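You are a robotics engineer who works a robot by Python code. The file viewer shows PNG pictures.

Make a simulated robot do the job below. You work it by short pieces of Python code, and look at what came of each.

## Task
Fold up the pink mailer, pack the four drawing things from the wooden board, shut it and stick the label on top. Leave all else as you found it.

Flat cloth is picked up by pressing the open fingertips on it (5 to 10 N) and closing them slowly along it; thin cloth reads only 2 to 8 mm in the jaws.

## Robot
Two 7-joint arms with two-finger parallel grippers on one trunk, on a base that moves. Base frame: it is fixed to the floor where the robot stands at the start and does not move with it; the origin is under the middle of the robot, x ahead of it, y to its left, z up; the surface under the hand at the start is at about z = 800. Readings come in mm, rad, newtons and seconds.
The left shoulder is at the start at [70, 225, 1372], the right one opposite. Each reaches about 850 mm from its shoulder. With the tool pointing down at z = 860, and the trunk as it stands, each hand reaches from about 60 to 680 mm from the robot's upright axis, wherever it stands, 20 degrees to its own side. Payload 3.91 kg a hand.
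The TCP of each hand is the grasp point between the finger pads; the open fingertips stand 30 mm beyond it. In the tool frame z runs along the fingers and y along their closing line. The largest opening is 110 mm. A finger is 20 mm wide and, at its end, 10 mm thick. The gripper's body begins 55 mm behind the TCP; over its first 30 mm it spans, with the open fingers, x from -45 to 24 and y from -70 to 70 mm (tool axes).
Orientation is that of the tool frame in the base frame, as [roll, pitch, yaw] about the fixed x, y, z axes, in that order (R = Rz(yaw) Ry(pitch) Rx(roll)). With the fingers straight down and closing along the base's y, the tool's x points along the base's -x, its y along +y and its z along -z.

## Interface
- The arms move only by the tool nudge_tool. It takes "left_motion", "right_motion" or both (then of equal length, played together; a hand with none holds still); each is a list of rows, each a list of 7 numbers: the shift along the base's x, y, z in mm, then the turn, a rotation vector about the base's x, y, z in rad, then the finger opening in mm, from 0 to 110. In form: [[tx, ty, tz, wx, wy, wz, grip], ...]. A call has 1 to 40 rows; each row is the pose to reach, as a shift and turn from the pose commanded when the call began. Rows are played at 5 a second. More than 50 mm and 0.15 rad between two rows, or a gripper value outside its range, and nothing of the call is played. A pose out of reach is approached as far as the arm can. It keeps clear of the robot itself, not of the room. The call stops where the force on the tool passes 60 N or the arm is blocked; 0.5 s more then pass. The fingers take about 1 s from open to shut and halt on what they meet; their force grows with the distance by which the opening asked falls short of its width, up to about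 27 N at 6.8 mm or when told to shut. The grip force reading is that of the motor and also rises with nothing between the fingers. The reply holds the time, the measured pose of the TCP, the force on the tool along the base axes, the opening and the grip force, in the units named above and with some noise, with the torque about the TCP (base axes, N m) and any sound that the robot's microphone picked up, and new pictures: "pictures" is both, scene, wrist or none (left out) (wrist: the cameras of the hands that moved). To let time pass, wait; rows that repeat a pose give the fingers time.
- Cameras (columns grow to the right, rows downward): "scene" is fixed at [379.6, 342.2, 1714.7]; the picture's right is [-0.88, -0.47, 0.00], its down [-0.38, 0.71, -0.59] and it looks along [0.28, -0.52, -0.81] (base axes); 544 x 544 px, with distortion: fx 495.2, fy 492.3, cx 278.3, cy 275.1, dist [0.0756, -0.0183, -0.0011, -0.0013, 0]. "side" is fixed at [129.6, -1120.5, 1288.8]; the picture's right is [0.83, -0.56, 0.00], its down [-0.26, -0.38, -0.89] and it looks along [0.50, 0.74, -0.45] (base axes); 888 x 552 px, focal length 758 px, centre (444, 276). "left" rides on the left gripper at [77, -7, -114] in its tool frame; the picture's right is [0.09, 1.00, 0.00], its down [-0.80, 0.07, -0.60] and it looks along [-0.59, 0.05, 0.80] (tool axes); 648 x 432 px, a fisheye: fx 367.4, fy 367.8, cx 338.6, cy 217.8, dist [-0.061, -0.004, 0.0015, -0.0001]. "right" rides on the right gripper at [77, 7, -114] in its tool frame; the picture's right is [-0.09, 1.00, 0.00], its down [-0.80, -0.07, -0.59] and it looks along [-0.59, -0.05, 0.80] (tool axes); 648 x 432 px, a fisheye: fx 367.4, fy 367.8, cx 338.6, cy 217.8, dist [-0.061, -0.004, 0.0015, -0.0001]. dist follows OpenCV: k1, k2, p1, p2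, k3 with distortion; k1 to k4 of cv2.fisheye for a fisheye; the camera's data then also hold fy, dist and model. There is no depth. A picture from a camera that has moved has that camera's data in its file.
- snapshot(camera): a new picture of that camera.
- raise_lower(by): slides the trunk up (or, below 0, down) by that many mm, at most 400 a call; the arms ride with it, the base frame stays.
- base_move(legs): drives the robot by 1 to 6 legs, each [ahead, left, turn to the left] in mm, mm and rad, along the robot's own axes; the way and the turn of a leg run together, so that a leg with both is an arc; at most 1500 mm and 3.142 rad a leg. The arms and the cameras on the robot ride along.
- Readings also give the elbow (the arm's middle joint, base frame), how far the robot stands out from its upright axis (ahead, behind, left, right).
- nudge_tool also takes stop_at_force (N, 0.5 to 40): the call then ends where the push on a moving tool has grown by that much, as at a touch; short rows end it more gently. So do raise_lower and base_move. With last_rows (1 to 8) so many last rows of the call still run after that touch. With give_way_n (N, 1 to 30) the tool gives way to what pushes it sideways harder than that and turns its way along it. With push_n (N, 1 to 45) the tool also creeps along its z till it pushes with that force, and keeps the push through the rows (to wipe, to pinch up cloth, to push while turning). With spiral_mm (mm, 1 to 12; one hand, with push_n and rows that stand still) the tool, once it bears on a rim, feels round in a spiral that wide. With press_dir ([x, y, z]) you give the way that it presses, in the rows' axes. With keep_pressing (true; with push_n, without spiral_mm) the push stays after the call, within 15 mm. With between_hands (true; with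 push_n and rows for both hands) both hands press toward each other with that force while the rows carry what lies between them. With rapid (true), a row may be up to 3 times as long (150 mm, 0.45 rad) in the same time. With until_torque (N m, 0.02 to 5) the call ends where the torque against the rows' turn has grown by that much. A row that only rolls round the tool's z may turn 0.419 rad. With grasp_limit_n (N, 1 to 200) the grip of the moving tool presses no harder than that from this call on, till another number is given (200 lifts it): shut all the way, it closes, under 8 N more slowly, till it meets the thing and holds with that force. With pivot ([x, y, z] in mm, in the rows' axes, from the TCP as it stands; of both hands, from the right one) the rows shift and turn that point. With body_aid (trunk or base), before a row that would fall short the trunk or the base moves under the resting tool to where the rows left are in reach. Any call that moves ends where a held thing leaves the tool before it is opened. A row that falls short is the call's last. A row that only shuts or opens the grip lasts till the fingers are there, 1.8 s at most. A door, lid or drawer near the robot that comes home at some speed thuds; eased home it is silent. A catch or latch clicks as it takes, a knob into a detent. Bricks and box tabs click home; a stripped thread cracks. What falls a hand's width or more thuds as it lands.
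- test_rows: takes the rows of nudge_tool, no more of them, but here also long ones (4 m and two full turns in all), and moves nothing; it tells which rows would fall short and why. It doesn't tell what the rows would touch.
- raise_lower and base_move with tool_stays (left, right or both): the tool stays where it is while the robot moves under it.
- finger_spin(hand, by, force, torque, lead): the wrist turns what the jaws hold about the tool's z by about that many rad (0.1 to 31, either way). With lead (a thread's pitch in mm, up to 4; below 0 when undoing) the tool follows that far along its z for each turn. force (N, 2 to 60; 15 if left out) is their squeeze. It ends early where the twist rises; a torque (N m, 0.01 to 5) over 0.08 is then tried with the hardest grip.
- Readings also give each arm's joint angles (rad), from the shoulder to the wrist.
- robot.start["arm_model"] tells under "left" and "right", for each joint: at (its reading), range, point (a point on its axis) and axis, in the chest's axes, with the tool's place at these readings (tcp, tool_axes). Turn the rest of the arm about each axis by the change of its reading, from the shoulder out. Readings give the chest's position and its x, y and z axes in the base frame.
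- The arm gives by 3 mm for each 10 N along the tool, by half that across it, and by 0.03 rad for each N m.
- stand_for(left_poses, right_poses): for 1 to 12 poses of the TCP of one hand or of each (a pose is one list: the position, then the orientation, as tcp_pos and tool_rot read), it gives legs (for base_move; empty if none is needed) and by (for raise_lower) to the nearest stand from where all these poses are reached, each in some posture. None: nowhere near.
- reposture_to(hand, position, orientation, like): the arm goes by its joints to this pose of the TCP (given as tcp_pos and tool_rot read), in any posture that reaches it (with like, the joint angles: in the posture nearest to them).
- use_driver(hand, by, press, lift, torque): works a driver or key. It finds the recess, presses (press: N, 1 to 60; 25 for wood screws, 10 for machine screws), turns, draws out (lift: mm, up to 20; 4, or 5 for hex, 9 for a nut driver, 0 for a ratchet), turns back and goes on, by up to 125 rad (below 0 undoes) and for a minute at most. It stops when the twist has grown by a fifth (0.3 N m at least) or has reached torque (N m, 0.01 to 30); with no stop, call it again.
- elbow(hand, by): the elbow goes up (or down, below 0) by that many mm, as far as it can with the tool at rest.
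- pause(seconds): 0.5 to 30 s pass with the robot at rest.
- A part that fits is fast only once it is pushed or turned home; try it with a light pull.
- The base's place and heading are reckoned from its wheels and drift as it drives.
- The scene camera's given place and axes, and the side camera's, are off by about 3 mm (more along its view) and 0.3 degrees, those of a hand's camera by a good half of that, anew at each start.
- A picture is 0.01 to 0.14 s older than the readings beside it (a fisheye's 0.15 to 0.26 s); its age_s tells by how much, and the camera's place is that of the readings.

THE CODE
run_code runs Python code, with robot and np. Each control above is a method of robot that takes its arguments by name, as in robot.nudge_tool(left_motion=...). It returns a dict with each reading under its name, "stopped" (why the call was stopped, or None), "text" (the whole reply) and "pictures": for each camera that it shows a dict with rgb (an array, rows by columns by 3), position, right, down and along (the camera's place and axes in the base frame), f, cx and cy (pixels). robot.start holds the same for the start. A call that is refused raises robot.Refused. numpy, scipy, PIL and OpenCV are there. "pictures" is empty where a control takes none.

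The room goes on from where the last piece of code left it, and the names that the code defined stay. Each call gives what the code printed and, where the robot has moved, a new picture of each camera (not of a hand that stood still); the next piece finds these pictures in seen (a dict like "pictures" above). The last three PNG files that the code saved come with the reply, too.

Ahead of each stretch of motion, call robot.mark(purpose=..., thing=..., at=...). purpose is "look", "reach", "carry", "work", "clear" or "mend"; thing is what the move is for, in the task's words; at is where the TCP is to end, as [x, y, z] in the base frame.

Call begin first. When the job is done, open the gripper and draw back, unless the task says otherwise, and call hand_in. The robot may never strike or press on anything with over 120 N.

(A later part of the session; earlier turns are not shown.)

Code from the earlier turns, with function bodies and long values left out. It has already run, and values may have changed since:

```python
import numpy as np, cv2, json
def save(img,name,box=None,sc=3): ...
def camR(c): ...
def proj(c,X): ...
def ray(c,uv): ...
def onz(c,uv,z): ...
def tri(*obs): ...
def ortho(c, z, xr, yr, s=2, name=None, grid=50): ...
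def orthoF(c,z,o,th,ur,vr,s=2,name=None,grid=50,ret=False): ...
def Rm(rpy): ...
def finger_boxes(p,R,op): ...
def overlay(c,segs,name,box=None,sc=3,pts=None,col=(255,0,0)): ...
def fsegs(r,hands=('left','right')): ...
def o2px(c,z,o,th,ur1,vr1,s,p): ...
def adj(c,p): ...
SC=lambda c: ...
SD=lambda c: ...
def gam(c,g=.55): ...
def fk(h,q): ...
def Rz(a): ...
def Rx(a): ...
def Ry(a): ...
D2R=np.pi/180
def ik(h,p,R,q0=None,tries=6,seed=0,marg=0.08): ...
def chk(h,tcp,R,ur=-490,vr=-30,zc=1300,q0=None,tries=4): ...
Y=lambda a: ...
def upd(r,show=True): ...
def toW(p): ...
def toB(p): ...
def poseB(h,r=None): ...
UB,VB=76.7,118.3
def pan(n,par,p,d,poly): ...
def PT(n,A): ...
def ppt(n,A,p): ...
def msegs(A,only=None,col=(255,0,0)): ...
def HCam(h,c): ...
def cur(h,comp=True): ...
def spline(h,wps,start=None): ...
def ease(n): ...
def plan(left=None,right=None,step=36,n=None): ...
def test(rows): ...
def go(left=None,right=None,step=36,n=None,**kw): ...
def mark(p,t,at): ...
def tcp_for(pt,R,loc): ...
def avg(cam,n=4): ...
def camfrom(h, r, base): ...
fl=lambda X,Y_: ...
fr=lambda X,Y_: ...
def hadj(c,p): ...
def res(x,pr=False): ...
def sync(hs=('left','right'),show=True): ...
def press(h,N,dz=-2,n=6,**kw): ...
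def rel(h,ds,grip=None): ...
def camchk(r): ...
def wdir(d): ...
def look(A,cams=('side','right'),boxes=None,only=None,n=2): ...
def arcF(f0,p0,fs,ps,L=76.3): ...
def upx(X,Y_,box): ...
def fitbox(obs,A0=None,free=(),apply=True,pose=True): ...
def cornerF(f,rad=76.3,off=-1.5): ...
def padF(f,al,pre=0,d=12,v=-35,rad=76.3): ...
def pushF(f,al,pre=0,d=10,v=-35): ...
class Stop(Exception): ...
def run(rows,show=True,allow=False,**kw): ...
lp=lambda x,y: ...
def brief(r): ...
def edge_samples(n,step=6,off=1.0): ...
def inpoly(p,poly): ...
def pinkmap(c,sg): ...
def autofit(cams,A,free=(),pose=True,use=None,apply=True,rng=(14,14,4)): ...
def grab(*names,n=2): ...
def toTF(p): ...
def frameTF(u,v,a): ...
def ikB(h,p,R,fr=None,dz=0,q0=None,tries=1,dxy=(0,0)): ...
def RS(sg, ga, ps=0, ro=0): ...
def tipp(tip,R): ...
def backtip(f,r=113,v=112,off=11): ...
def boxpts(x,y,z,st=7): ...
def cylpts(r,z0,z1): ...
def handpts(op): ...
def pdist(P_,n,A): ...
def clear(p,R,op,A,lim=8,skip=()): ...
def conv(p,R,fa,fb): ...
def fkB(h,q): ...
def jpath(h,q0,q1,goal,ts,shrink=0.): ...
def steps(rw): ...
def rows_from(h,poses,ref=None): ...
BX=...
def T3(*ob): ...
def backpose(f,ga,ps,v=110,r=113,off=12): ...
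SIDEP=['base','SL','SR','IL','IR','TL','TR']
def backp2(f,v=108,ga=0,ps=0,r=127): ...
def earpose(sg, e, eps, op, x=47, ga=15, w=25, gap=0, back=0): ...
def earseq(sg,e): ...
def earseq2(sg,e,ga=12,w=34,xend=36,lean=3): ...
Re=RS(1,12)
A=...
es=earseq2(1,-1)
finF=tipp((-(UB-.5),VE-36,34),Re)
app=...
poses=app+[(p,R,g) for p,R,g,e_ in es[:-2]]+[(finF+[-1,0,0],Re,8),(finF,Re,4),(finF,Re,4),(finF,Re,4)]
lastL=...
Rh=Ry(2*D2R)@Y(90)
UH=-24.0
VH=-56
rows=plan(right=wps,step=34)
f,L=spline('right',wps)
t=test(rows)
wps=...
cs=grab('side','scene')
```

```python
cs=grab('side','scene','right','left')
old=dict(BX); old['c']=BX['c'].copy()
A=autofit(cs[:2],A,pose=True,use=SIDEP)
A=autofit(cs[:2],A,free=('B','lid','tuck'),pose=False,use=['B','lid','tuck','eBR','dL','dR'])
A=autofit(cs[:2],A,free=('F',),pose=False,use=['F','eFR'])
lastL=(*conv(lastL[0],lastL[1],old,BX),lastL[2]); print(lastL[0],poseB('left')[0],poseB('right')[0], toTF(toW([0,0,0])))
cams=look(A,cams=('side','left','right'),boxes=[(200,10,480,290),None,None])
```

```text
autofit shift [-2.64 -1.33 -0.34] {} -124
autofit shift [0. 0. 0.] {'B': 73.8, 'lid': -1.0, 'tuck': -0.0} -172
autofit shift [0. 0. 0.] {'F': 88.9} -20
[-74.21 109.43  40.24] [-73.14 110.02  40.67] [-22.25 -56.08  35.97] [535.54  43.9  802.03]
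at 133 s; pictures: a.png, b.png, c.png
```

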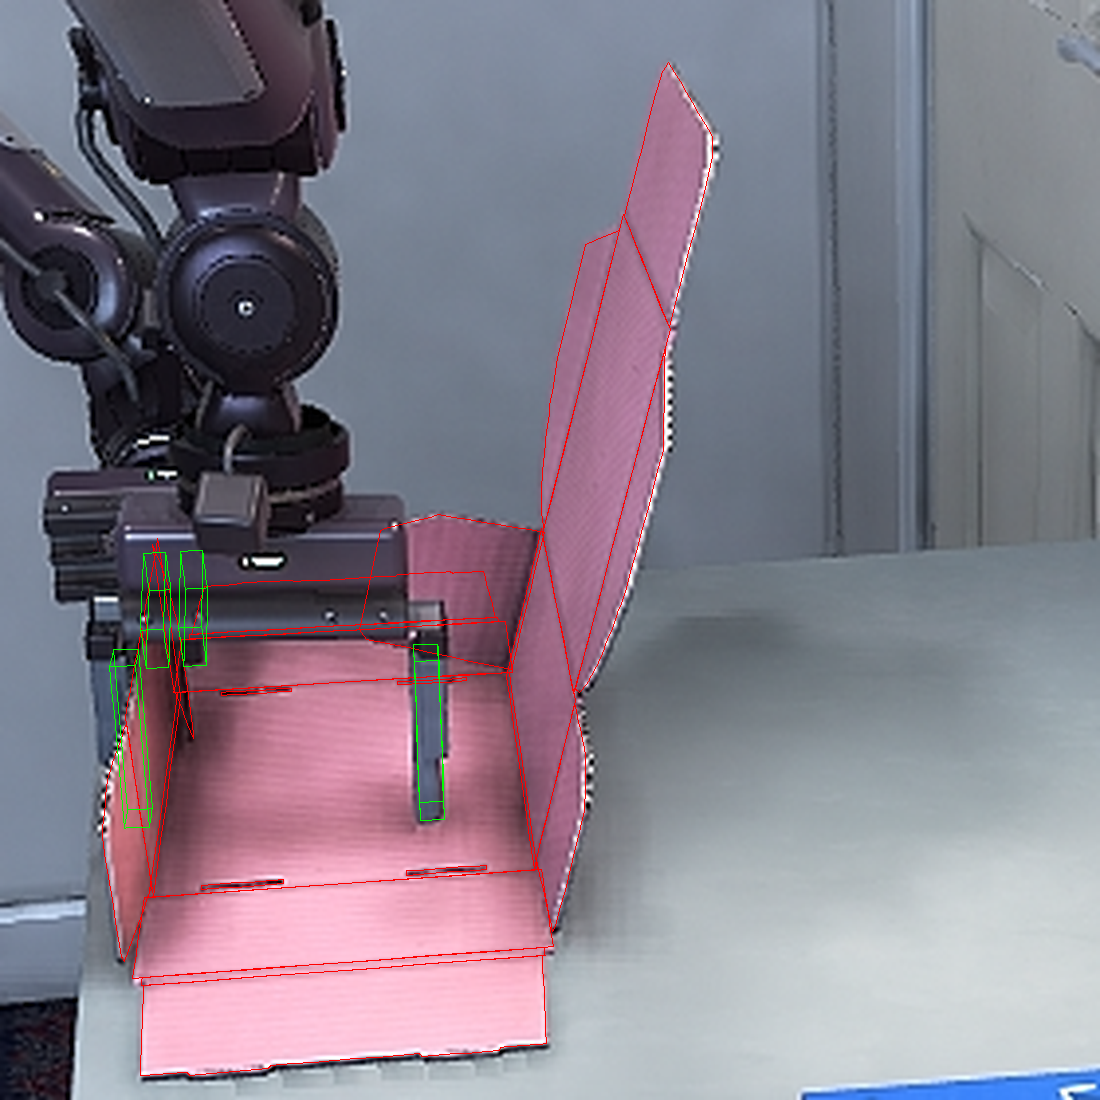

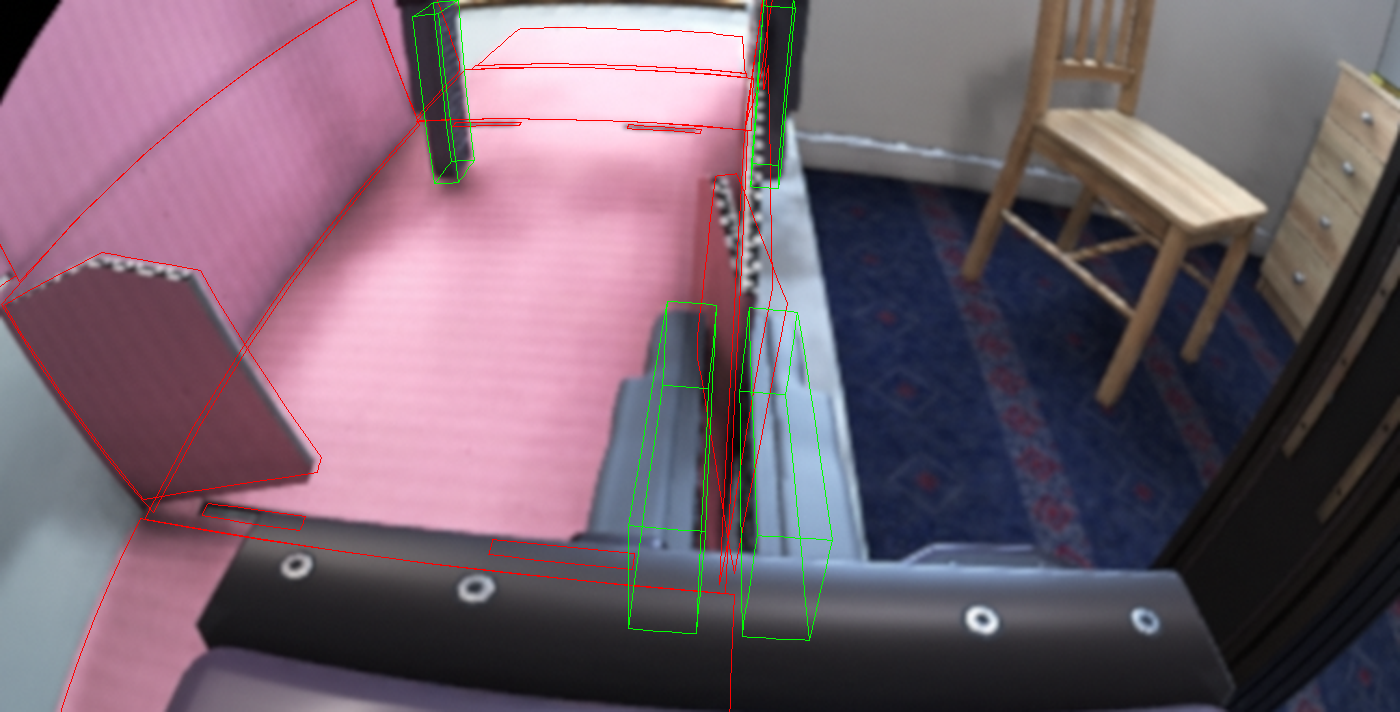

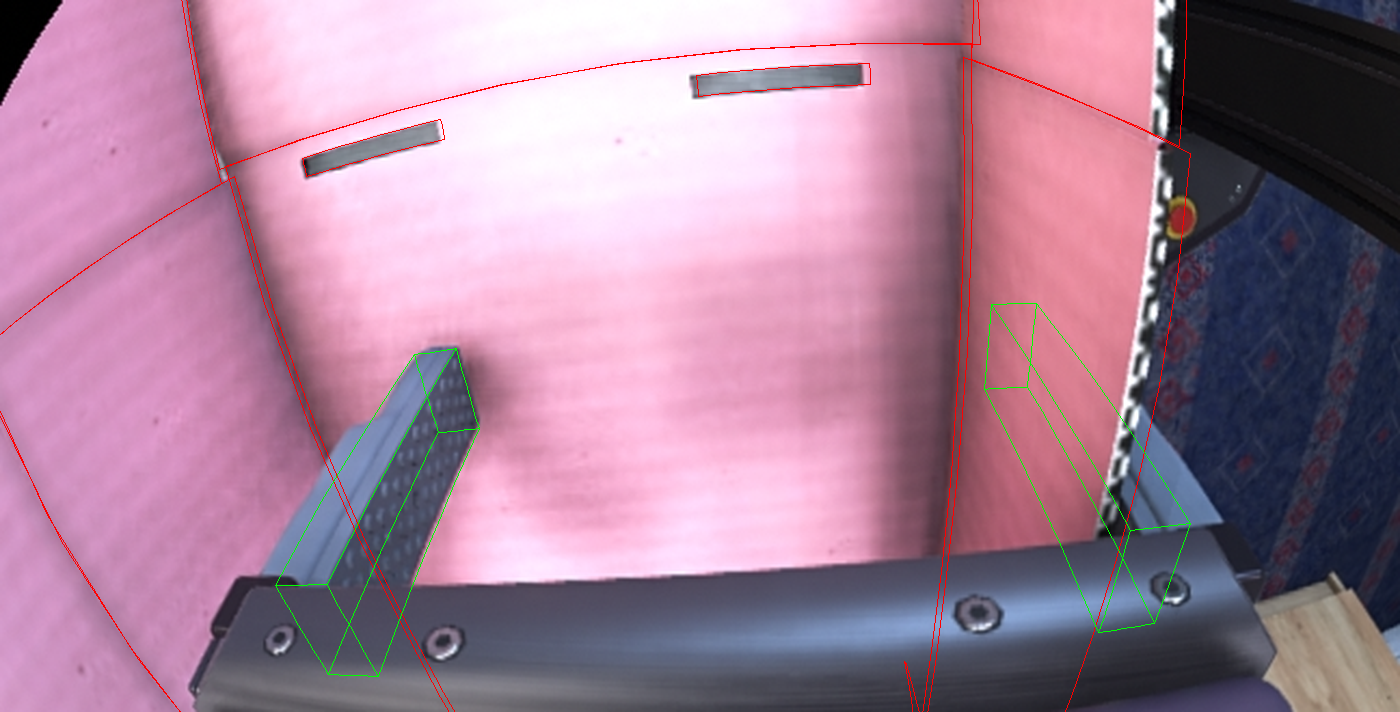

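```python
mark('work','pink mailer: hold floor and front wall',(-26,-56,30))
rows=rel('right',[(-4,0,-1),(-4,0,-3)]+[(-4,0,-4)]*6)
r=run(rows,push_n=20,keep_pressing=True)
```

```text
t 134.5 stopped: None
  left p [-75.2 112.2  40.4] zyx [ 90.1  -0.8 -78.4] F [ 0.9 -0.   0.4] Fm [1.19 0.45 0.13] T [-0.04 -0.08  0.24] op 6.6 g 14.4 q [ 0.92  1.25 -1.75  1.74 -0.19  0.95 -2.56]
  right p [-24.3 -57.   31.6] zyx [89.5  0.1  0.2] F [-1.1 -2.6 19.7] Fm [-0.89 -1.58 19.32] T [-0.09 -1.09 -0.04] op 109.6 g 0.2 q [ 1.65  0.17 -2.02  1.72 -1.12  0.01  1.6 ]
  | stops so far: 1, the hardest at 89 N
at 135 s; pictures: scene, right, side
```

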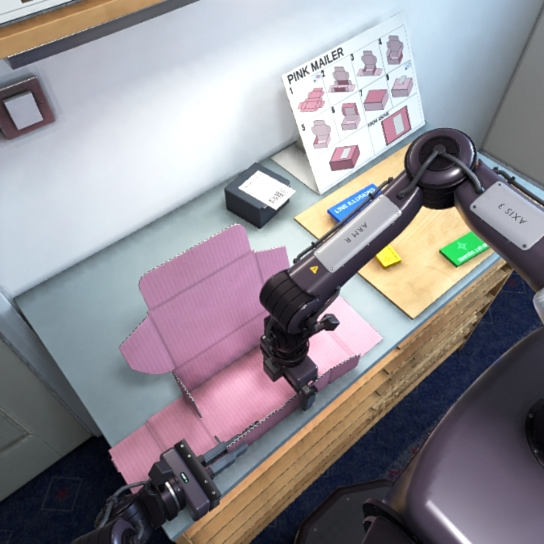

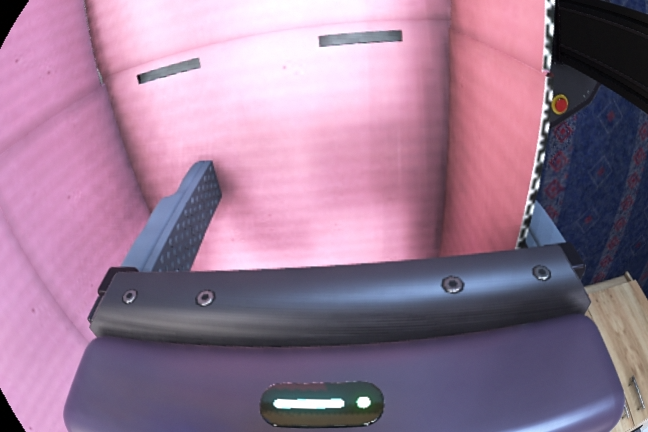

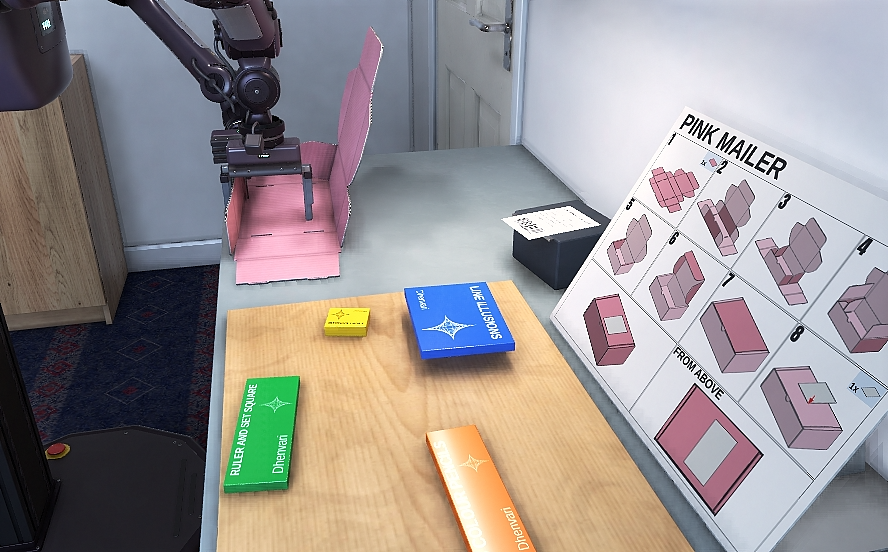

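```python
cs=grab('side','scene','right','left')
old=dict(BX); old['c']=BX['c'].copy()
A=autofit(cs[:2],A,pose=True,use=SIDEP)
A=autofit(cs[:2],A,free=('B','lid','F'),pose=False,use=['B','lid','tuck','eBR','dL','dR','F','eFR'])
lastL=(*conv(lastL[0],lastL[1],old,BX),lastL[2]); print(lastL[0],poseB('left')[0],poseB('right')[0])
orthoF(cs[1],BX['z']-2.6,BX['c'],BX['th'],(-130,200),(150,330),s=4,name='a.png',grid=20)
UL=18
def rollpose(sg,C,ga,op,u=UL):
    R=RS(sg,ga,0,sg*90)      # closing along v, camera toward the robot
    return (tcp_for((u,sg*C[0],C[1]),R,(0,-sg*(op/2+10.5),30)),R,op)
print(RS(1,90,0,90).round(2),RS(-1,90,0,-90).round(2))
pre=rollpose(1,(290,6),35,0)
wps=[(finF+[1,3,0],Re,50),(finF+[4,20,0],Re,66),(finF+[8,60,2],Re,66),(np.array([-45,215,48.]),RS(1,18,0,20),40),(np.array([-5,285,48.]),RS(1,28,0,65),0),pre]
rows=plan(left=wps,step=34); t=test(rows); print(len(rows['left_motion']))
f,L=spline('left',wps); q=None
At=dict(A); At.update(eFL=95)
for t_ in np.linspace(0.15,1,10):
    p,R,g=f(t_); e_,q,P_=ikB('left',p,R,q0=q); print(p.round(0),round(g),clear(p,R,g,At,lim=8),np.round(q,2),P_[3].round(0),P_[5].round(0))
```

```text
autofit shift [-0.14  0.13  0.04] {} -119
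autofit shift [0. 0. 0.] {'B': 73.4, 'lid': -0.8, 'F': 88.1} -191
[-73.99 109.36  40.24] [-74.97 112.1   40.37] [-24.17 -57.08  31.57]
[[-1.  0.  0.]
 [ 0.  1.  0.]
 [ 0.  0. -1.]] [[-1.  0.  0.]
 [ 0.  1.  0.]
 [ 0.  0. -1.]]
left hand would fall short: row 11, 12, 13, 14, 15, 16, 17, 18, 19 (row 11: joint 3, 7 at its end (1 is at the shoulder); short by 9.0 mm and 0.087 rad; another posture of the arm reaches the last pose; with body_aid the robot looks for a place from which the rows are in reach)
19
[-71. 145.  41.] 66 [('f-', 'eFL', 0.6)] [ 0.84  1.28 -1.61  1.68 -0.35  1.04 -2.65] [-303.  438.  335.] [-75. 331.  82.]
[-63. 186.  44.] 58 [] [ 1.    1.31 -1.76  1.6  -0.39  1.12 -2.79] [-301.  440.  350.] [-66. 370.  91.]
[-49. 208.  48.] 45 [] [ 1.25  1.3  -2.01  1.57 -0.34  1.14 -2.92] [-291.  441.  366.] [-53. 390. 105.]
[-38. 227.  48.] 34 [] [ 1.56  1.24 -2.43  1.53 -0.07  1.18 -2.92] [-271.  437.  389.] [-41. 406. 113.]
[-29. 245.  48.] 25 [] [ 1.54  1.16 -2.49  1.4   0.16  1.24 -2.92] [-251.  429.  385.] [-21. 424. 108.]
[-20. 260.  48.] 15 [] [ 1.47  1.11 -2.49  1.26  0.39  1.31 -2.92] [-237.  422.  375.] [ -6. 444. 105.]
[-11. 276.  48.] 6 [] [ 1.41  1.06 -2.49  1.13  0.62  1.36 -2.92] [-227.  416.  364.] [  5. 463. 108.]
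[ -1. 291.  47.] 0 [] [ 1.22  0.93 -2.49  0.8   1.39  1.37 -2.41] [-206.  394.  326.] [ 14. 475. 125.]
[  8. 306.  34.] 0 [] [ 1.19  0.9  -2.49  0.7   1.39  1.37 -2.59] [-201.  387.  317.] [ 20. 481. 124.]
[ 18. 321.  15.] 0 [('f+', 'table', -8.6), ('f-', 'table', 0.4), ('body', 'table', 5.3)] [ 1.13  0.85 -2.49  0.59  1.39  1.35 -2.77] [-197.  379.  304.] [ 24. 486. 117.]
at 135 s; pictures: scene, side, a.png
```

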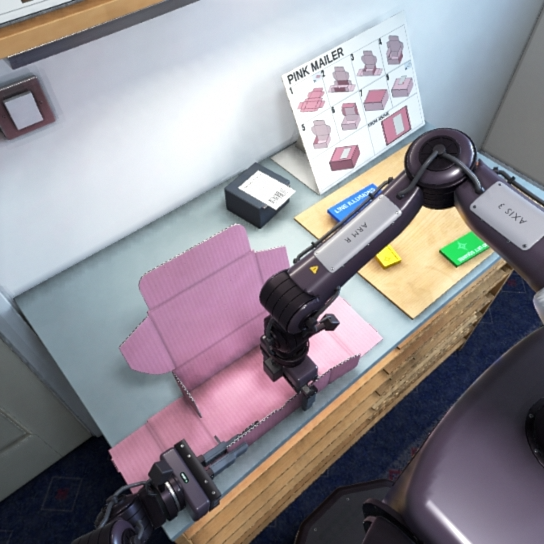

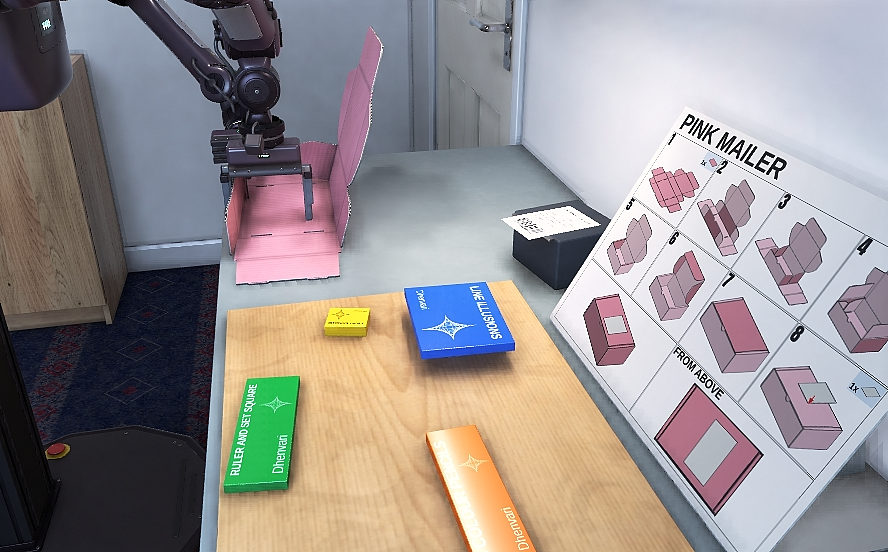

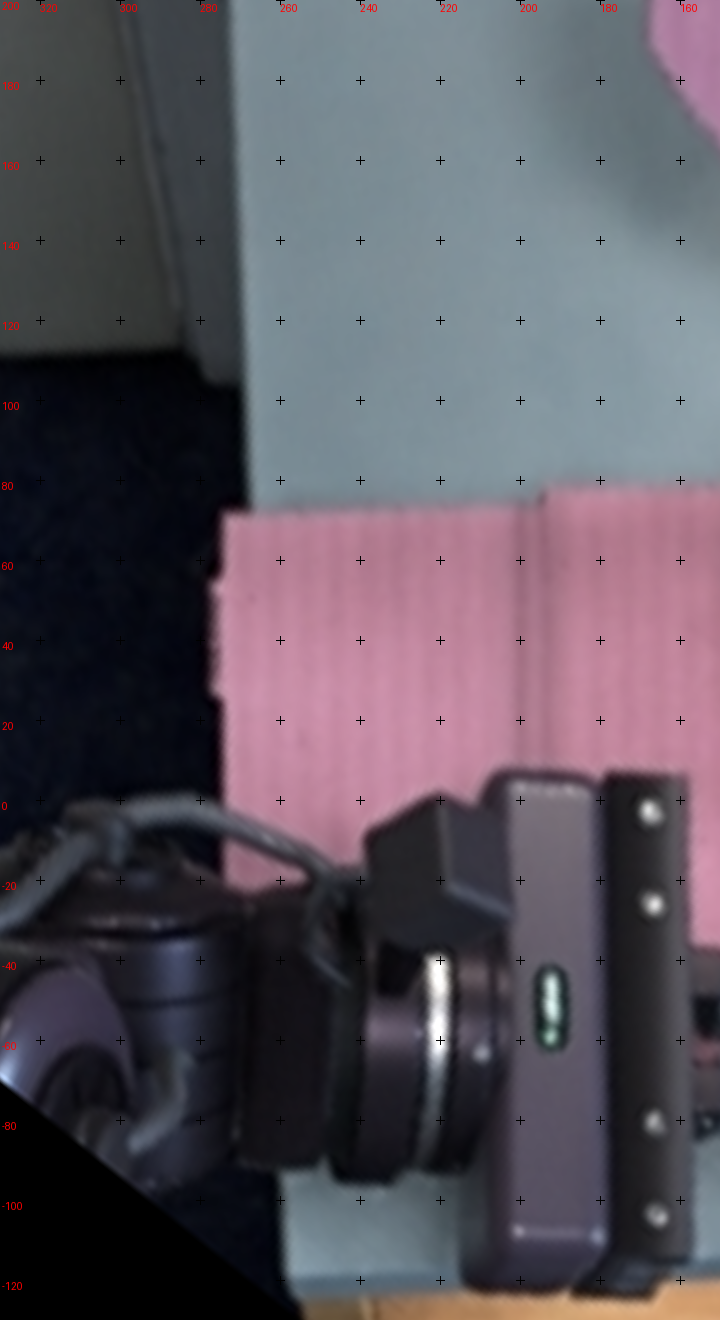

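```python
UL=-40
def rollR(sg,ga): return RS(sg,ga,0,-sg*90)     # closing along v, camera toward the lid; tool y points inward for sg=1
def rollpose(sg,C,ga,op,u=UL,pad=False):
    R=rollR(sg,ga); s=np.sign(-sg*R[1,1]) if ga>5 else 1   # +1 if the tool's +y finger is the inner one
    return (tcp_for((u,sg*C[0],C[1]),R,(0,s*(op/2+(.5 if pad else 10.5)),30)),R,op)
print(rollR(1,90).round(2),rollR(-1,90).round(2))
pre=rollpose(1,(288,4),35,0)
wps=[(finF+[1,3,0],Re,50),(finF+[4,20,0],Re,66),(finF+[8,60,2],Re,66),(np.array([-55,215,50.]),RS(1,18,0,-15),40),(np.array([-44,285,52.]),RS(1,30,0,-62),0),pre]
rows=plan(left=wps,step=34); t=test(rows); print(len(rows['left_motion']))
f,L=spline('left',wps); q=None
At=dict(A); At.update(eFL=95)
for t_ in np.linspace(0.15,1,10):
    p,R,g=f(t_); e_,q,P_=ikB('left',p,R,q0=q); print(p.round(0),round(g),clear(p,R,g,At,lim=8),np.round(q,2),P_[3].round(0),P_[5].round(0))
def liftseq(sg,u=UL,v0=267):
    out=[]
    for al,rc,ga,op in [(8,149,35,0),(16,148,35,0),(25,146,35,0),(35,144,36,14),(45,142,42,36),(55,140,49,58),(65,138,56,78),(75,136,63,80),(84,135,70,80),(90,135,76,80)]:
        a=al*D2R; C=np.array([VB,-1.3])+rc*np.array([np.cos(a),np.sin(a)])+1.3*np.array([np.sin(a),-np.cos(a)])
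        out.append((*rollpose(sg,C,ga,op,u),dict(S=al,T=0,I=0)))
    for be,ga in [(102,82),(115,88),(128,90),(141,90),(154,90),(167,90),(178,90)]:
        b=be*D2R; C=np.array([VB,73.4])+60*np.array([np.cos(b),np.sin(b)])+1.3*np.array([np.sin(b),-np.cos(b)])
        out.append((*rollpose(sg,C,ga,80,u),dict(S=90,T=be-90,I=0)))
    return out
def dieseq(sg,u=UL):
    out=[]
    for de,r_ in [(12,50),(25,50),(38,50),(50,50),(62,50),(72,50),(82,50)]:
        d=de*D2R; C=np.array([VB-7,73.4])+r_*np.array([-np.cos(d),-np.sin(d)])+1.3*np.array([-np.sin(d),np.cos(d)])
        op=max(VB+1.5+ (8 if de<20 else 3 if de<40 else 0)-C[0]-1,0)
        out.append((*rollpose(sg,C,90,op,u,pad=True),dict(S=90,T=90,I=de)))
    return out
ls=liftseq(1); ds=dieseq(1)
for p,R,g,a in ls+ds:
    At=dict(A); At.update(eFL=95,SL=a['S'],TL=a['T'],IL=a['I'],B=90 if a['T']>60 else 74)
    e_,q,P_=ikB('left',p,R,q0=q); print(a,p.round(0),round(g),round(e_,1),clear(p,R,g,At,lim=8),np.round(q,2),P_[3].round(0))
```

```text
[[ 1. -0.  0.]
 [-0. -1.  0.]
 [ 0.  0. -1.]] [[ 1.  0.  0.]
 [ 0. -1.  0.]
 [ 0.  0. -1.]]
every row is in reach
19
[-71. 145.  41.] 66 [('f-', 'eFL', 0.4)] [ 0.84  1.28 -1.61  1.68 -0.35  1.04 -2.65] [-303.  438.  335.] [-74. 331.  82.]
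[-63. 190.  45.] 56 [] [ 0.92  1.32 -1.64  1.6  -0.47  1.11 -2.63] [-307.  441.  347.] [-68. 374.  94.]
[-55. 217.  50.] 39 [] [ 0.98  1.33 -1.63  1.56 -0.63  1.11 -2.55] [-306.  442.  353.] [-59. 397. 111.]
[-51. 236.  51.] 30 [] [ 0.97  1.34 -1.58  1.52 -0.73  1.09 -2.43] [-309.  443.  355.] [-58. 414. 120.]
[-48. 252.  51.] 21 [] [ 0.98  1.35 -1.55  1.5  -0.82  1.07 -2.31] [-310.  444.  357.] [-57. 426. 129.]
[-46. 266.  52.] 12 [] [ 1.    1.35 -1.54  1.46 -0.91  1.04 -2.19] [-308.  444.  359.] [-54. 436. 138.]
[-45. 280.  52.] 3 [] [ 1.05  1.34 -1.57  1.43 -1.    1.02 -2.06] [-303.  443.  361.] [-50. 446. 146.]
[-43. 293.  49.] 0 [] [ 1.09  1.32 -1.6   1.38 -1.05  1.   -1.93] [-299.  442.  362.] [-48. 456. 149.]
[-41. 306.  33.] 0 [] [ 1.11  1.29 -1.64  1.31 -1.07  1.   -1.79] [-290.  439.  358.] [-46. 465. 139.]
[-40. 319.  13.] 0 [('f+', 'table', -1.6), ('f-', 'table', -10.6), ('body', 'table', 3.3)] [ 1.12  1.24 -1.7   1.23 -1.06  1.   -1.65] [-277.  434.  352.] [-44. 474. 124.]
{'S': 8, 'T': 0, 'I': 0} [-40. 297.  27.] 0 0.0 [('f+', 'IL', -1.1), ('f-', 'table', 3.5), ('f-', 'IL', 6.5)] [ 1.03  1.29 -1.55  1.35 -1.06  0.92 -1.58] [-292.  439.  353.]
{'S': 16, 'T': 0, 'I': 0} [-40. 292.  47.] 0 0.1 [('f+', 'IL', -1.4), ('f-', 'IL', 7.4)] [ 1.03  1.33 -1.48  1.41 -1.09  0.9  -1.55] [-302.  442.  359.]
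{'S': 25, 'T': 0, 'I': 0} [-40. 282.  68.] 0 0.0 [('f+', 'IL', -1.5)] [ 1.    1.37 -1.4   1.49 -1.11  0.88 -1.49] [-312.  445.  364.]
{'S': 35, 'T': 0, 'I': 0} [-40. 272.  84.] 14 0.0 [('f+', 'IL', -0.5)] [ 0.97  1.4  -1.32  1.57 -1.12  0.84 -1.44] [-320.  447.  369.]
{'S': 45, 'T': 0, 'I': 0} [-40. 261.  97.] 36 0.0 [('f+', 'IL', -0.2)] [ 0.94  1.43 -1.21  1.68 -1.14  0.71 -1.34] [-328.  449.  375.]
{'S': 55, 'T': 0, 'I': 0} [-40. 249. 109.] 58 0.0 [('f+', 'IL', -0.2)] [ 0.96  1.44 -1.16  1.8  -1.18  0.57 -1.24] [-331.  450.  379.]
{'S': 65, 'T': 0, 'I': 0} [-40. 236. 120.] 78 0.0 [('f+', 'IL', -0.2)] [ 1.04  1.43 -1.17  1.9  -1.24  0.44 -1.13] [-326.  449.  381.]
{'S': 75, 'T': 0, 'I': 0} [-40. 213. 134.] 80 0.0 [('f+', 'IL', -0.2)] [ 1.21  1.39 -1.27  2.   -1.3   0.32 -0.99] [-310.  447.  385.]
{'S': 84, 'T': 0, 'I': 0} [-40. 191. 144.] 80 0.0 [('f+', 'IL', -0.2)] [ 1.43  1.31 -1.44  2.07 -1.35  0.23 -0.83] [-284.  441.  393.]
{'S': 90, 'T': 0, 'I': 0} [-40. 176. 151.] 80 0.1 [('f+', 'IL', -0.2)] [ 1.62  1.22 -1.61  2.11 -1.39  0.18 -0.7 ] [-257.  432.  410.]
{'S': 90, 'T': 12, 'I': 0} [-40. 161. 155.] 80 0.1 [('f+', 'IL', -0.2)] [ 1.81  1.1  -1.79  2.14 -1.39  0.16 -0.57] [-228.  417.  437.]
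{'S': 90, 'T': 25, 'I': 0} [-40. 146. 157.] 80 0.1 [('f+', 'IL', -0.2)] [ 1.91  0.95 -1.91  2.15 -1.39  0.15 -0.44] [-197.  394.  463.]
{'S': 90, 'T': 38, 'I': 0} [-40. 133. 151.] 80 0.1 [('f+', 'IL', -0.2)] [ 1.91  0.88 -1.92  2.15 -1.39  0.13 -0.37] [-180.  380.  467.]
{'S': 90, 'T': 51, 'I': 0} [-40. 123. 142.] 80 0.1 [('f+', 'IL', -0.2)] [ 1.87  0.84 -1.91  2.14 -1.37  0.11 -0.35] [-171.  374.  462.]
{'S': 90, 'T': 64, 'I': 0} [-40. 115. 131.] 80 0.1 [('f+', 'IL', -0.2)] [ 1.84  0.82 -1.91  2.13 -1.36  0.08 -0.33] [-164.  368.  457.]
{'S': 90, 'T': 77, 'I': 0} [-40. 111. 118.] 80 0.0 [('f+', 'IL', -0.2)] [ 1.8   0.8  -1.91  2.11 -1.34  0.05 -0.33] [-158.  365.  449.]
{'S': 90, 'T': 88, 'I': 0} [-40. 109. 107.] 80 0.0 [('f+', 'IL', -0.2)] [ 1.76  0.79 -1.91  2.1  -1.33  0.01 -0.33] [-155.  363.  441.]
{'S': 90, 'T': 90, 'I': 12} [-40.  95.  94.] 65 0.0 [('f+', 'IL', -0.2), ('f-', 'SL', 8.0)] [ 1.73  0.74 -1.91  2.08 -1.31 -0.01 -0.31] [-144.  352.  435.]
{'S': 90, 'T': 90, 'I': 25} [-40.  94.  83.] 56 0.0 [('f+', 'IL', -0.2), ('f-', 'SL', 3.0), ('f-', 'TL', 4.5)] [ 1.69  0.74 -1.91  2.06 -1.3  -0.04 -0.32] [-142.  351.  426.]
{'S': 90, 'T': 90, 'I': 38} [-40.  97.  74.] 51 0.0 [('f+', 'IL', -0.2), ('f-', 'SL', 3.0), ('f-', 'TL', 4.6)] [ 1.65  0.75 -1.9   2.05 -1.3  -0.07 -0.34] [-143.  353.  417.]
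{'S': 90, 'T': 90, 'I': 50} [-40.  99.  66.] 41 0.0 [('f+', 'IL', -0.2), ('f-', 'eFL', 5.5), ('f-', 'SL', -0.0), ('f-', 'TL', 1.5), ('f-', 'IL', 7.4)] [ 1.62  0.75 -1.89  2.04 -1.3  -0.1  -0.35] [-144.  355.  410.]
{'S': 90, 'T': 90, 'I': 62} [-40. 103.  60.] 32 0.0 [('f+', 'IL', -0.2), ('f-', 'eFL', 5.5), ('f-', 'SL', -0.0), ('f-', 'TL', 1.5), ('f-', 'IL', 7.2)] [ 1.59  0.77 -1.88  2.03 -1.3  -0.11 -0.38] [-147.  358.  404.]
{'S': 90, 'T': 90, 'I': 72} [-40. 107.  56.] 24 0.0 [('f+', 'IL', -0.2), ('f-', 'eFL', 5.5), ('f-', 'SL', -0.0), ('f-', 'TL', 1.5), ('f-', 'IL', 7.1)] [ 1.57  0.78 -1.87  2.02 -1.3  -0.13 -0.39] [-150.  361.  400.]
{'S': 90, 'T': 90, 'I': 82} [-40. 111.  54.] 16 0.0 [('f+', 'eFL', 6.3), ('f+', 'IL', -0.2), ('f-', 'eFL', 5.5), ('f-', 'SL', -0.0), ('f-', 'TL', 1.7), ('f-', 'IL', 7.2)] [ 1.56  0.79 -1.86  2.02 -1.3  -0.14 -0.41] [-153.  364.  397.]
at 135 s; pictures: scene, side
```

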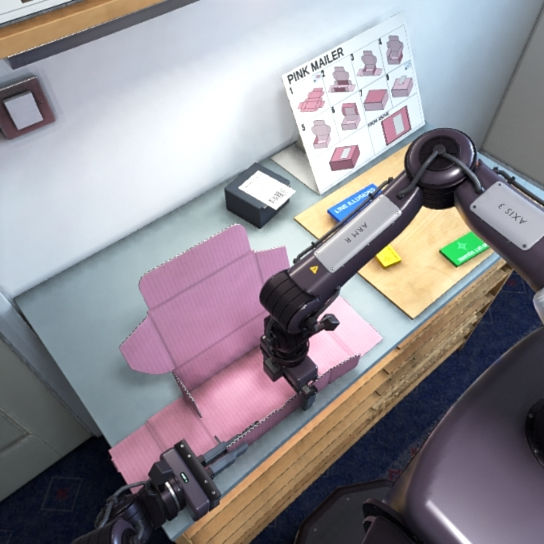

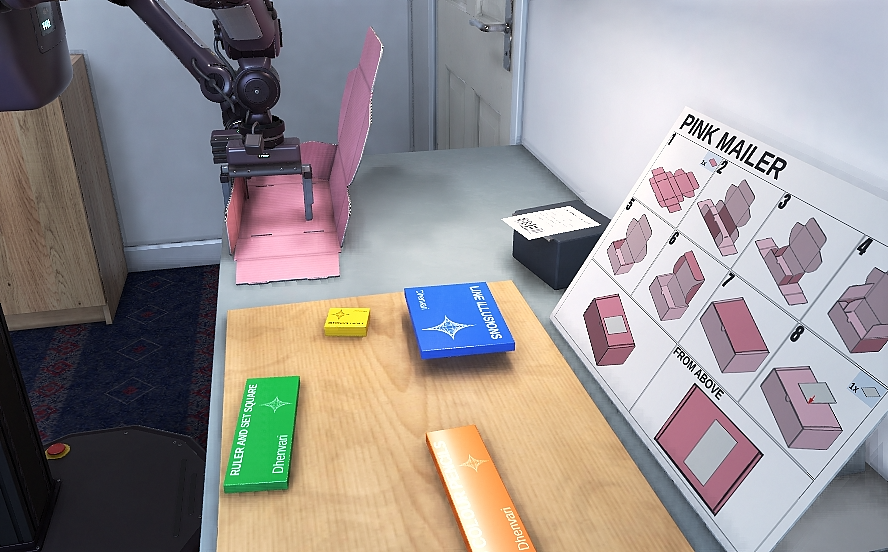

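```python
pre=rollpose(1,(283,-10),35,0)
wps=[(lastL[0]+[0,3,0],Re,50),(finF+[4,20,0],Re,66),(finF+[8,60,2],Re,66),(np.array([-55,215,50.]),RS(1,18,0,-15),40),(np.array([-44,285,52.]),RS(1,30,0,-62),0),(np.array([-40,318,22.]),RS(1,35,0,-86),0),pre]
f,L=spline('left',wps,start=lastL[:2]); n=22
poses=[f(t_) for t_ in ease(n)]+[pre]
rows={'left_motion':rows_from('left',poses,ref=lastL)}; print(steps(rows['left_motion'])); t=test(rows)
if 'every row' in t['text']:
    mark('reach','pink mailer: left inner panel',pre[0])
    r=run(rows); lastL=pre
    A.update(eFL=95,F=88)
    cams=look(A,cams=('side','scene','left'),boxes=[None,(80,330,290,544),None])
```

```text
(np.float64(30.933642955163073), np.float64(0.09883618161329129))
every row is in reach
t 139.5 stopped: None
  left p [-39.7 314.2  -1.1] zyx [-179.8   -0.6  -55.2] F [-0.1 -0.   0.2]  T [ 0.02 -0.   -0.02] op 0.0 g 0.1 q [ 1.08  1.22 -1.7   1.21 -0.99  1.01 -1.61]
  right p [-24.3 -57.   31.4] zyx [89.4  0.   0.1] F [-1.6 -1.8 19.9]  T [-0.04 -1.2  -0.09] op 110.1 g 0.2 q [ 1.65  0.17 -2.02  1.72 -1.12  0.01  1.6 ]
  | stops so far: 1, the hardest at 89 N
at 140 s; pictures: scene, left, side, a.png, b.png, c.png
```

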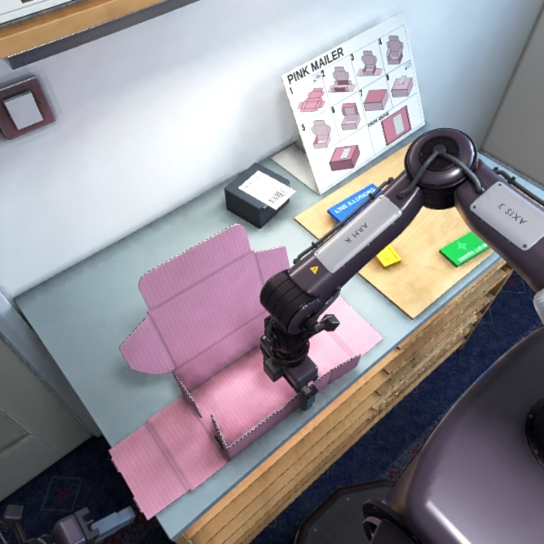

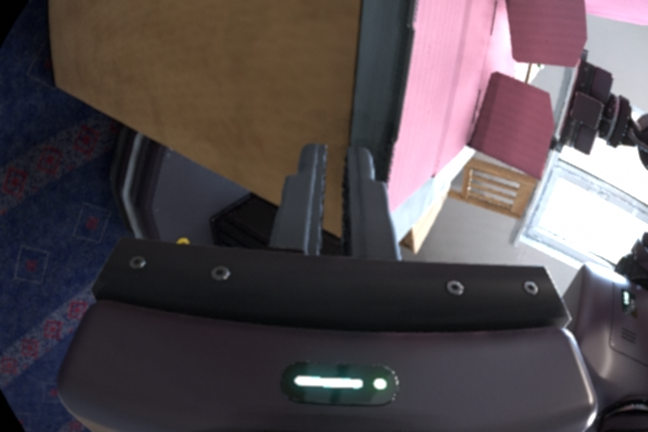

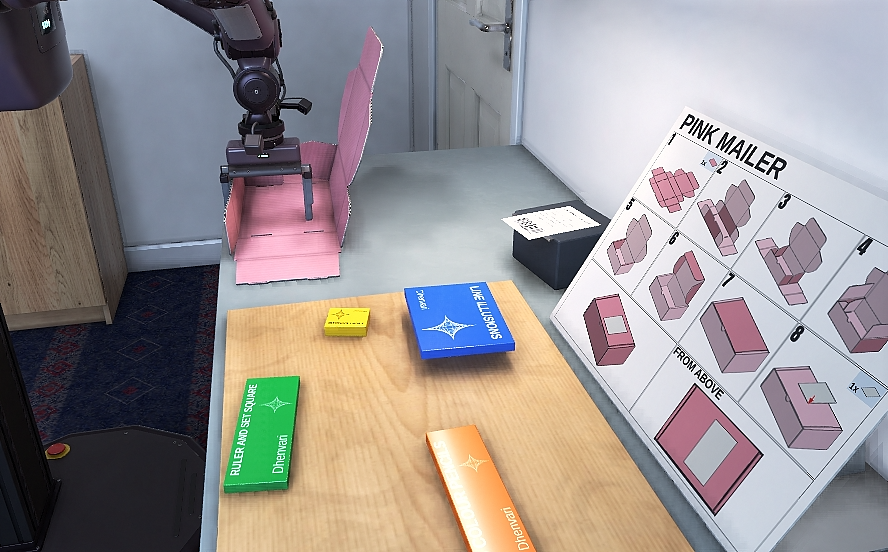

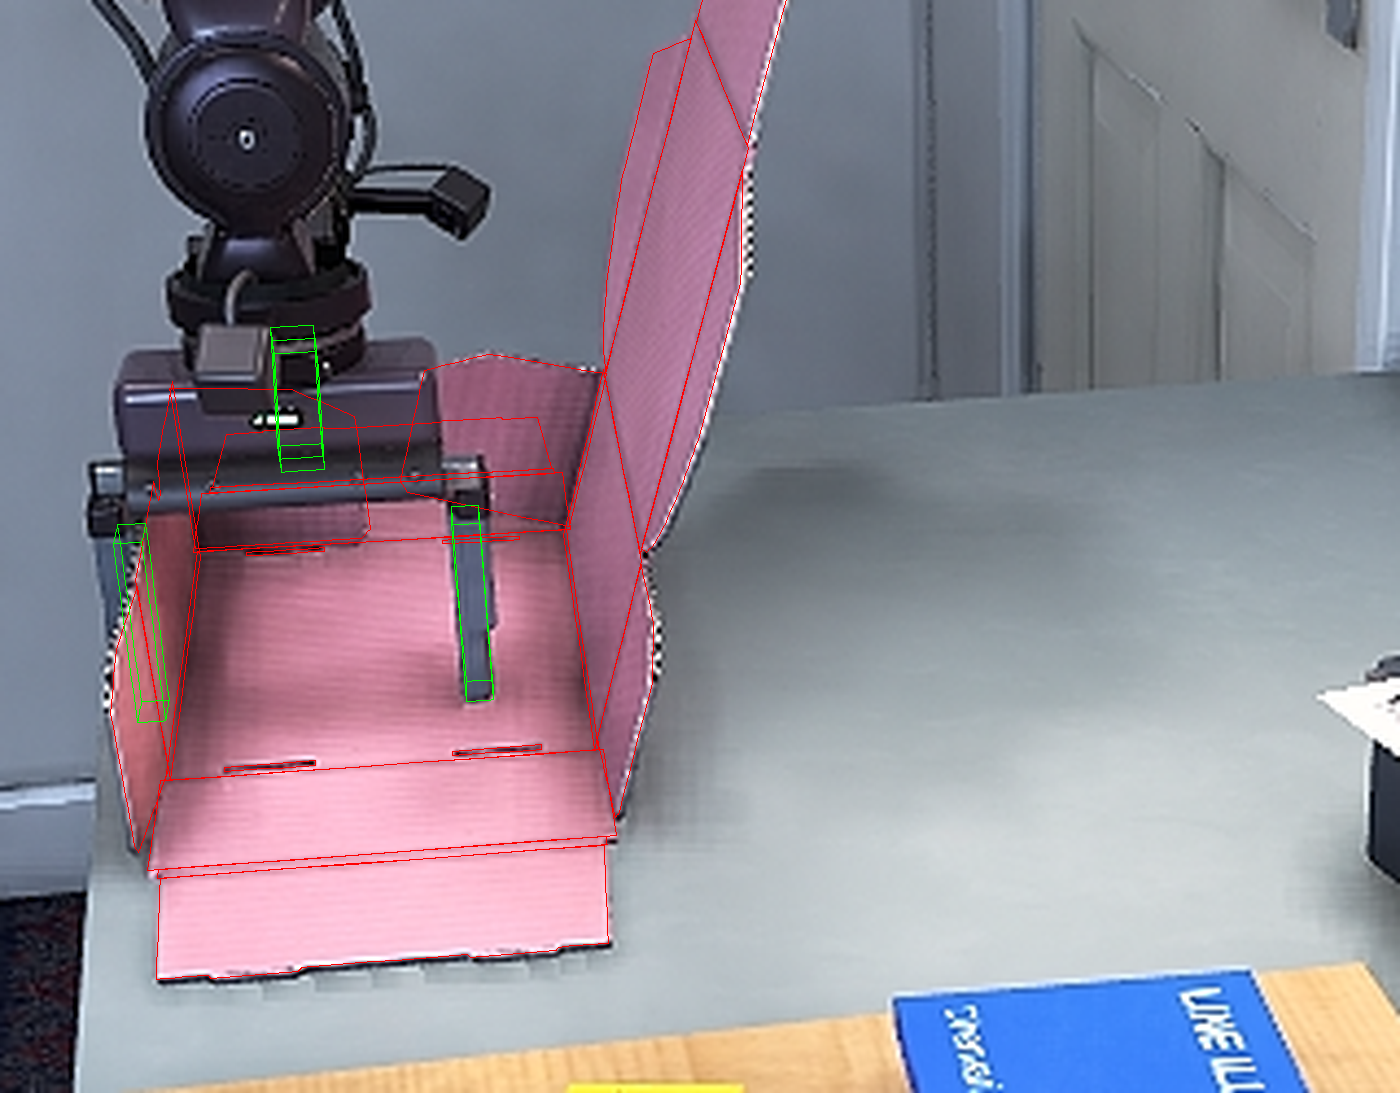

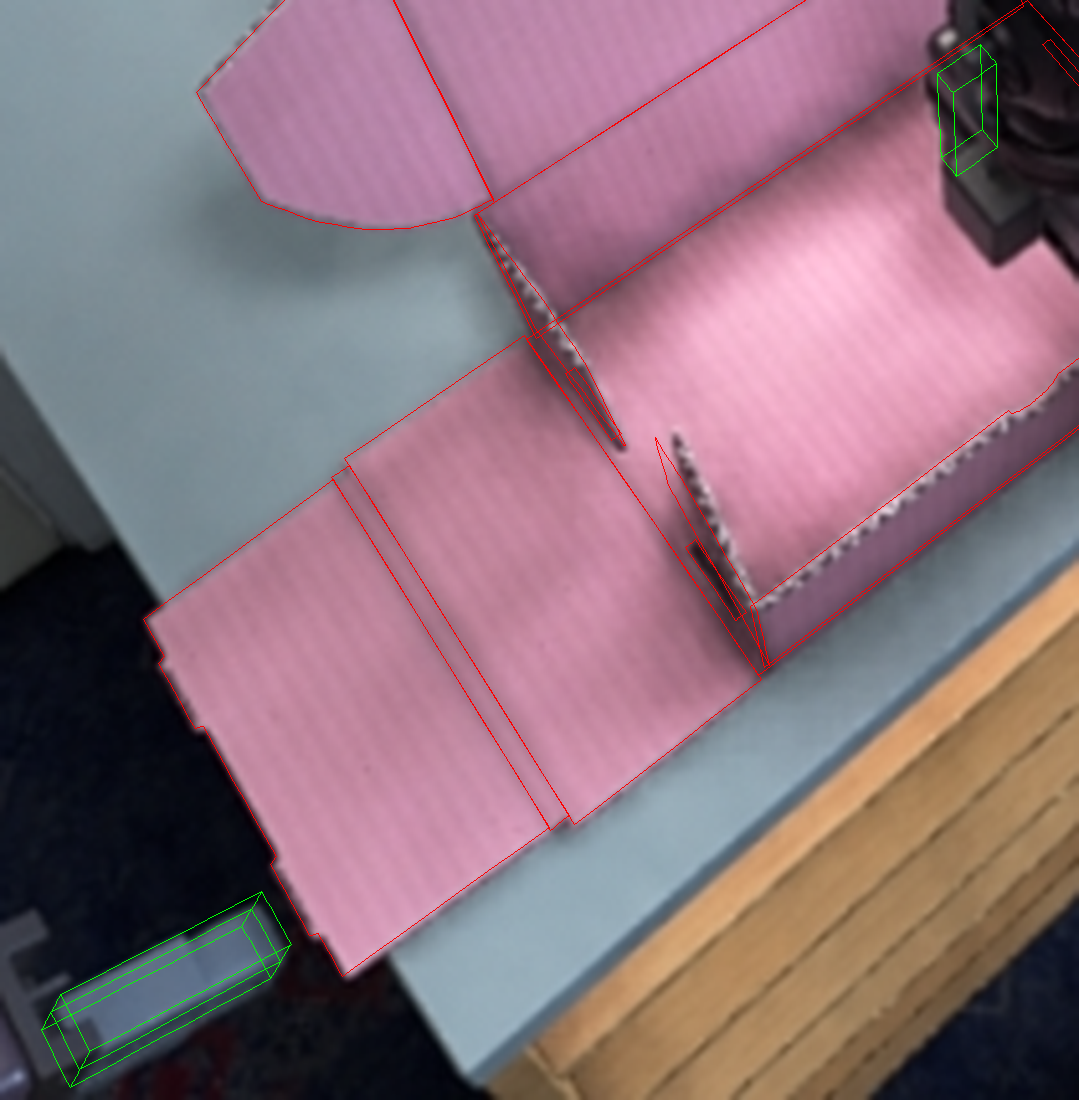

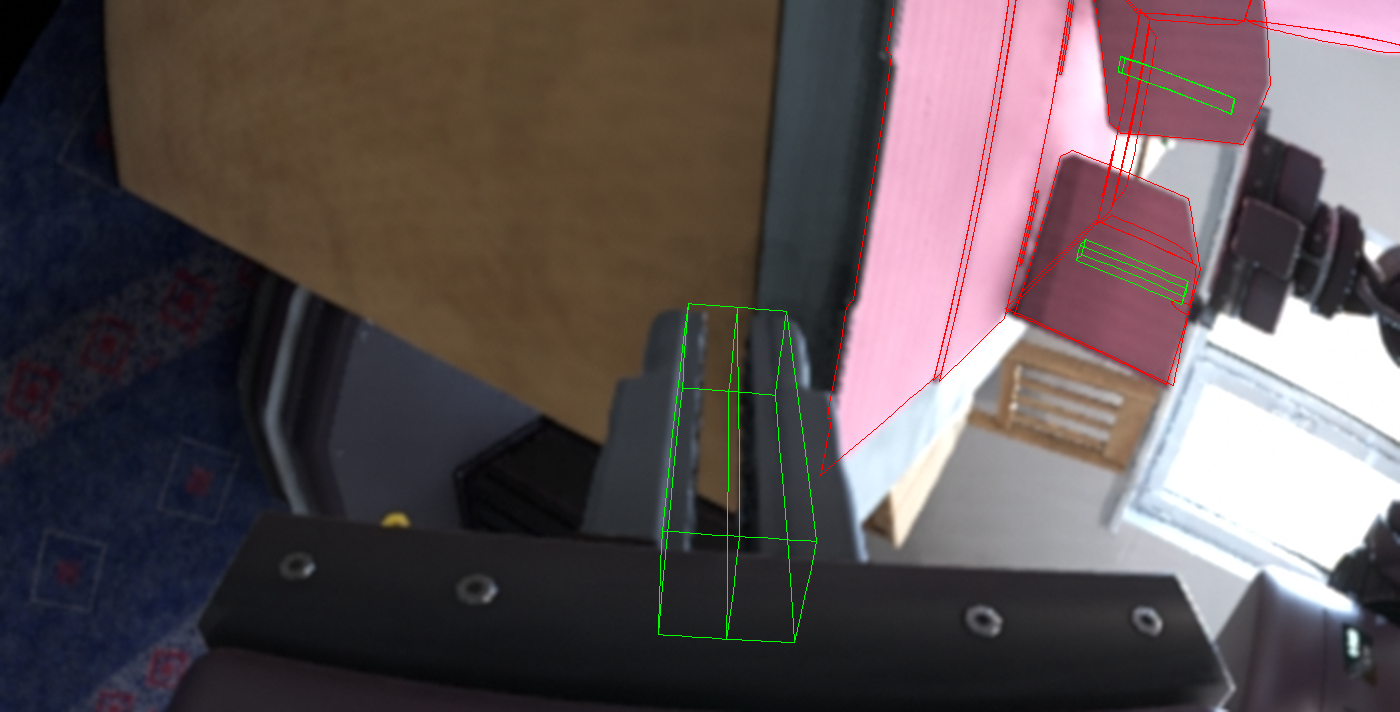

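```python
A.update(eFL=100)
poses=[rollpose(1,C,35,0) for C in [(276,-13),(268.5,-13),(267,-9),(267,-2),(267,7)]]+[x[:3] for x in ls[:13]]
poses+=[poses[-1]]
rows={'left_motion':rows_from('left',poses,ref=lastL)}; print(steps(rows['left_motion'])); t=test(rows)
if 'every row' in t['text']:
    mark('work','pink mailer: left side wall',poses[-1][0])
    r=run(rows,grasp_limit_n=200); lastL=poses[-1]
    A.update(SL=90,TL=38,IL=0)
    cams=look(A,cams=('side','scene','left'),boxes=[None,(80,330,290,544),None])
```

```text
(np.float64(25.823783760918925), np.float64(0.12217304763960327))
every row is in reach
t 143.6 stopped: None
  left p [-39.  135.7 153.6] zyx [-179.5   -0.6    0.2] F [0.3 2.4 1.5]  T [ 0.03 -0.03  0.06] op 79.1 g 0.1 q [ 1.84  0.9  -1.83  2.15 -1.44  0.09 -0.38]
  right p [-24.3 -57.   31.4] zyx [89.4  0.   0.1] F [-1.9 -3.5 19.7]  T [-0.09 -1.17 -0.08] op 110.1 g 0.1 q [ 1.65  0.16 -2.03  1.72 -1.12  0.    1.6 ]
  | stops so far: 1, the hardest at 89 N
at 144 s; pictures: scene, left, side, a.png, b.png, c.png
```

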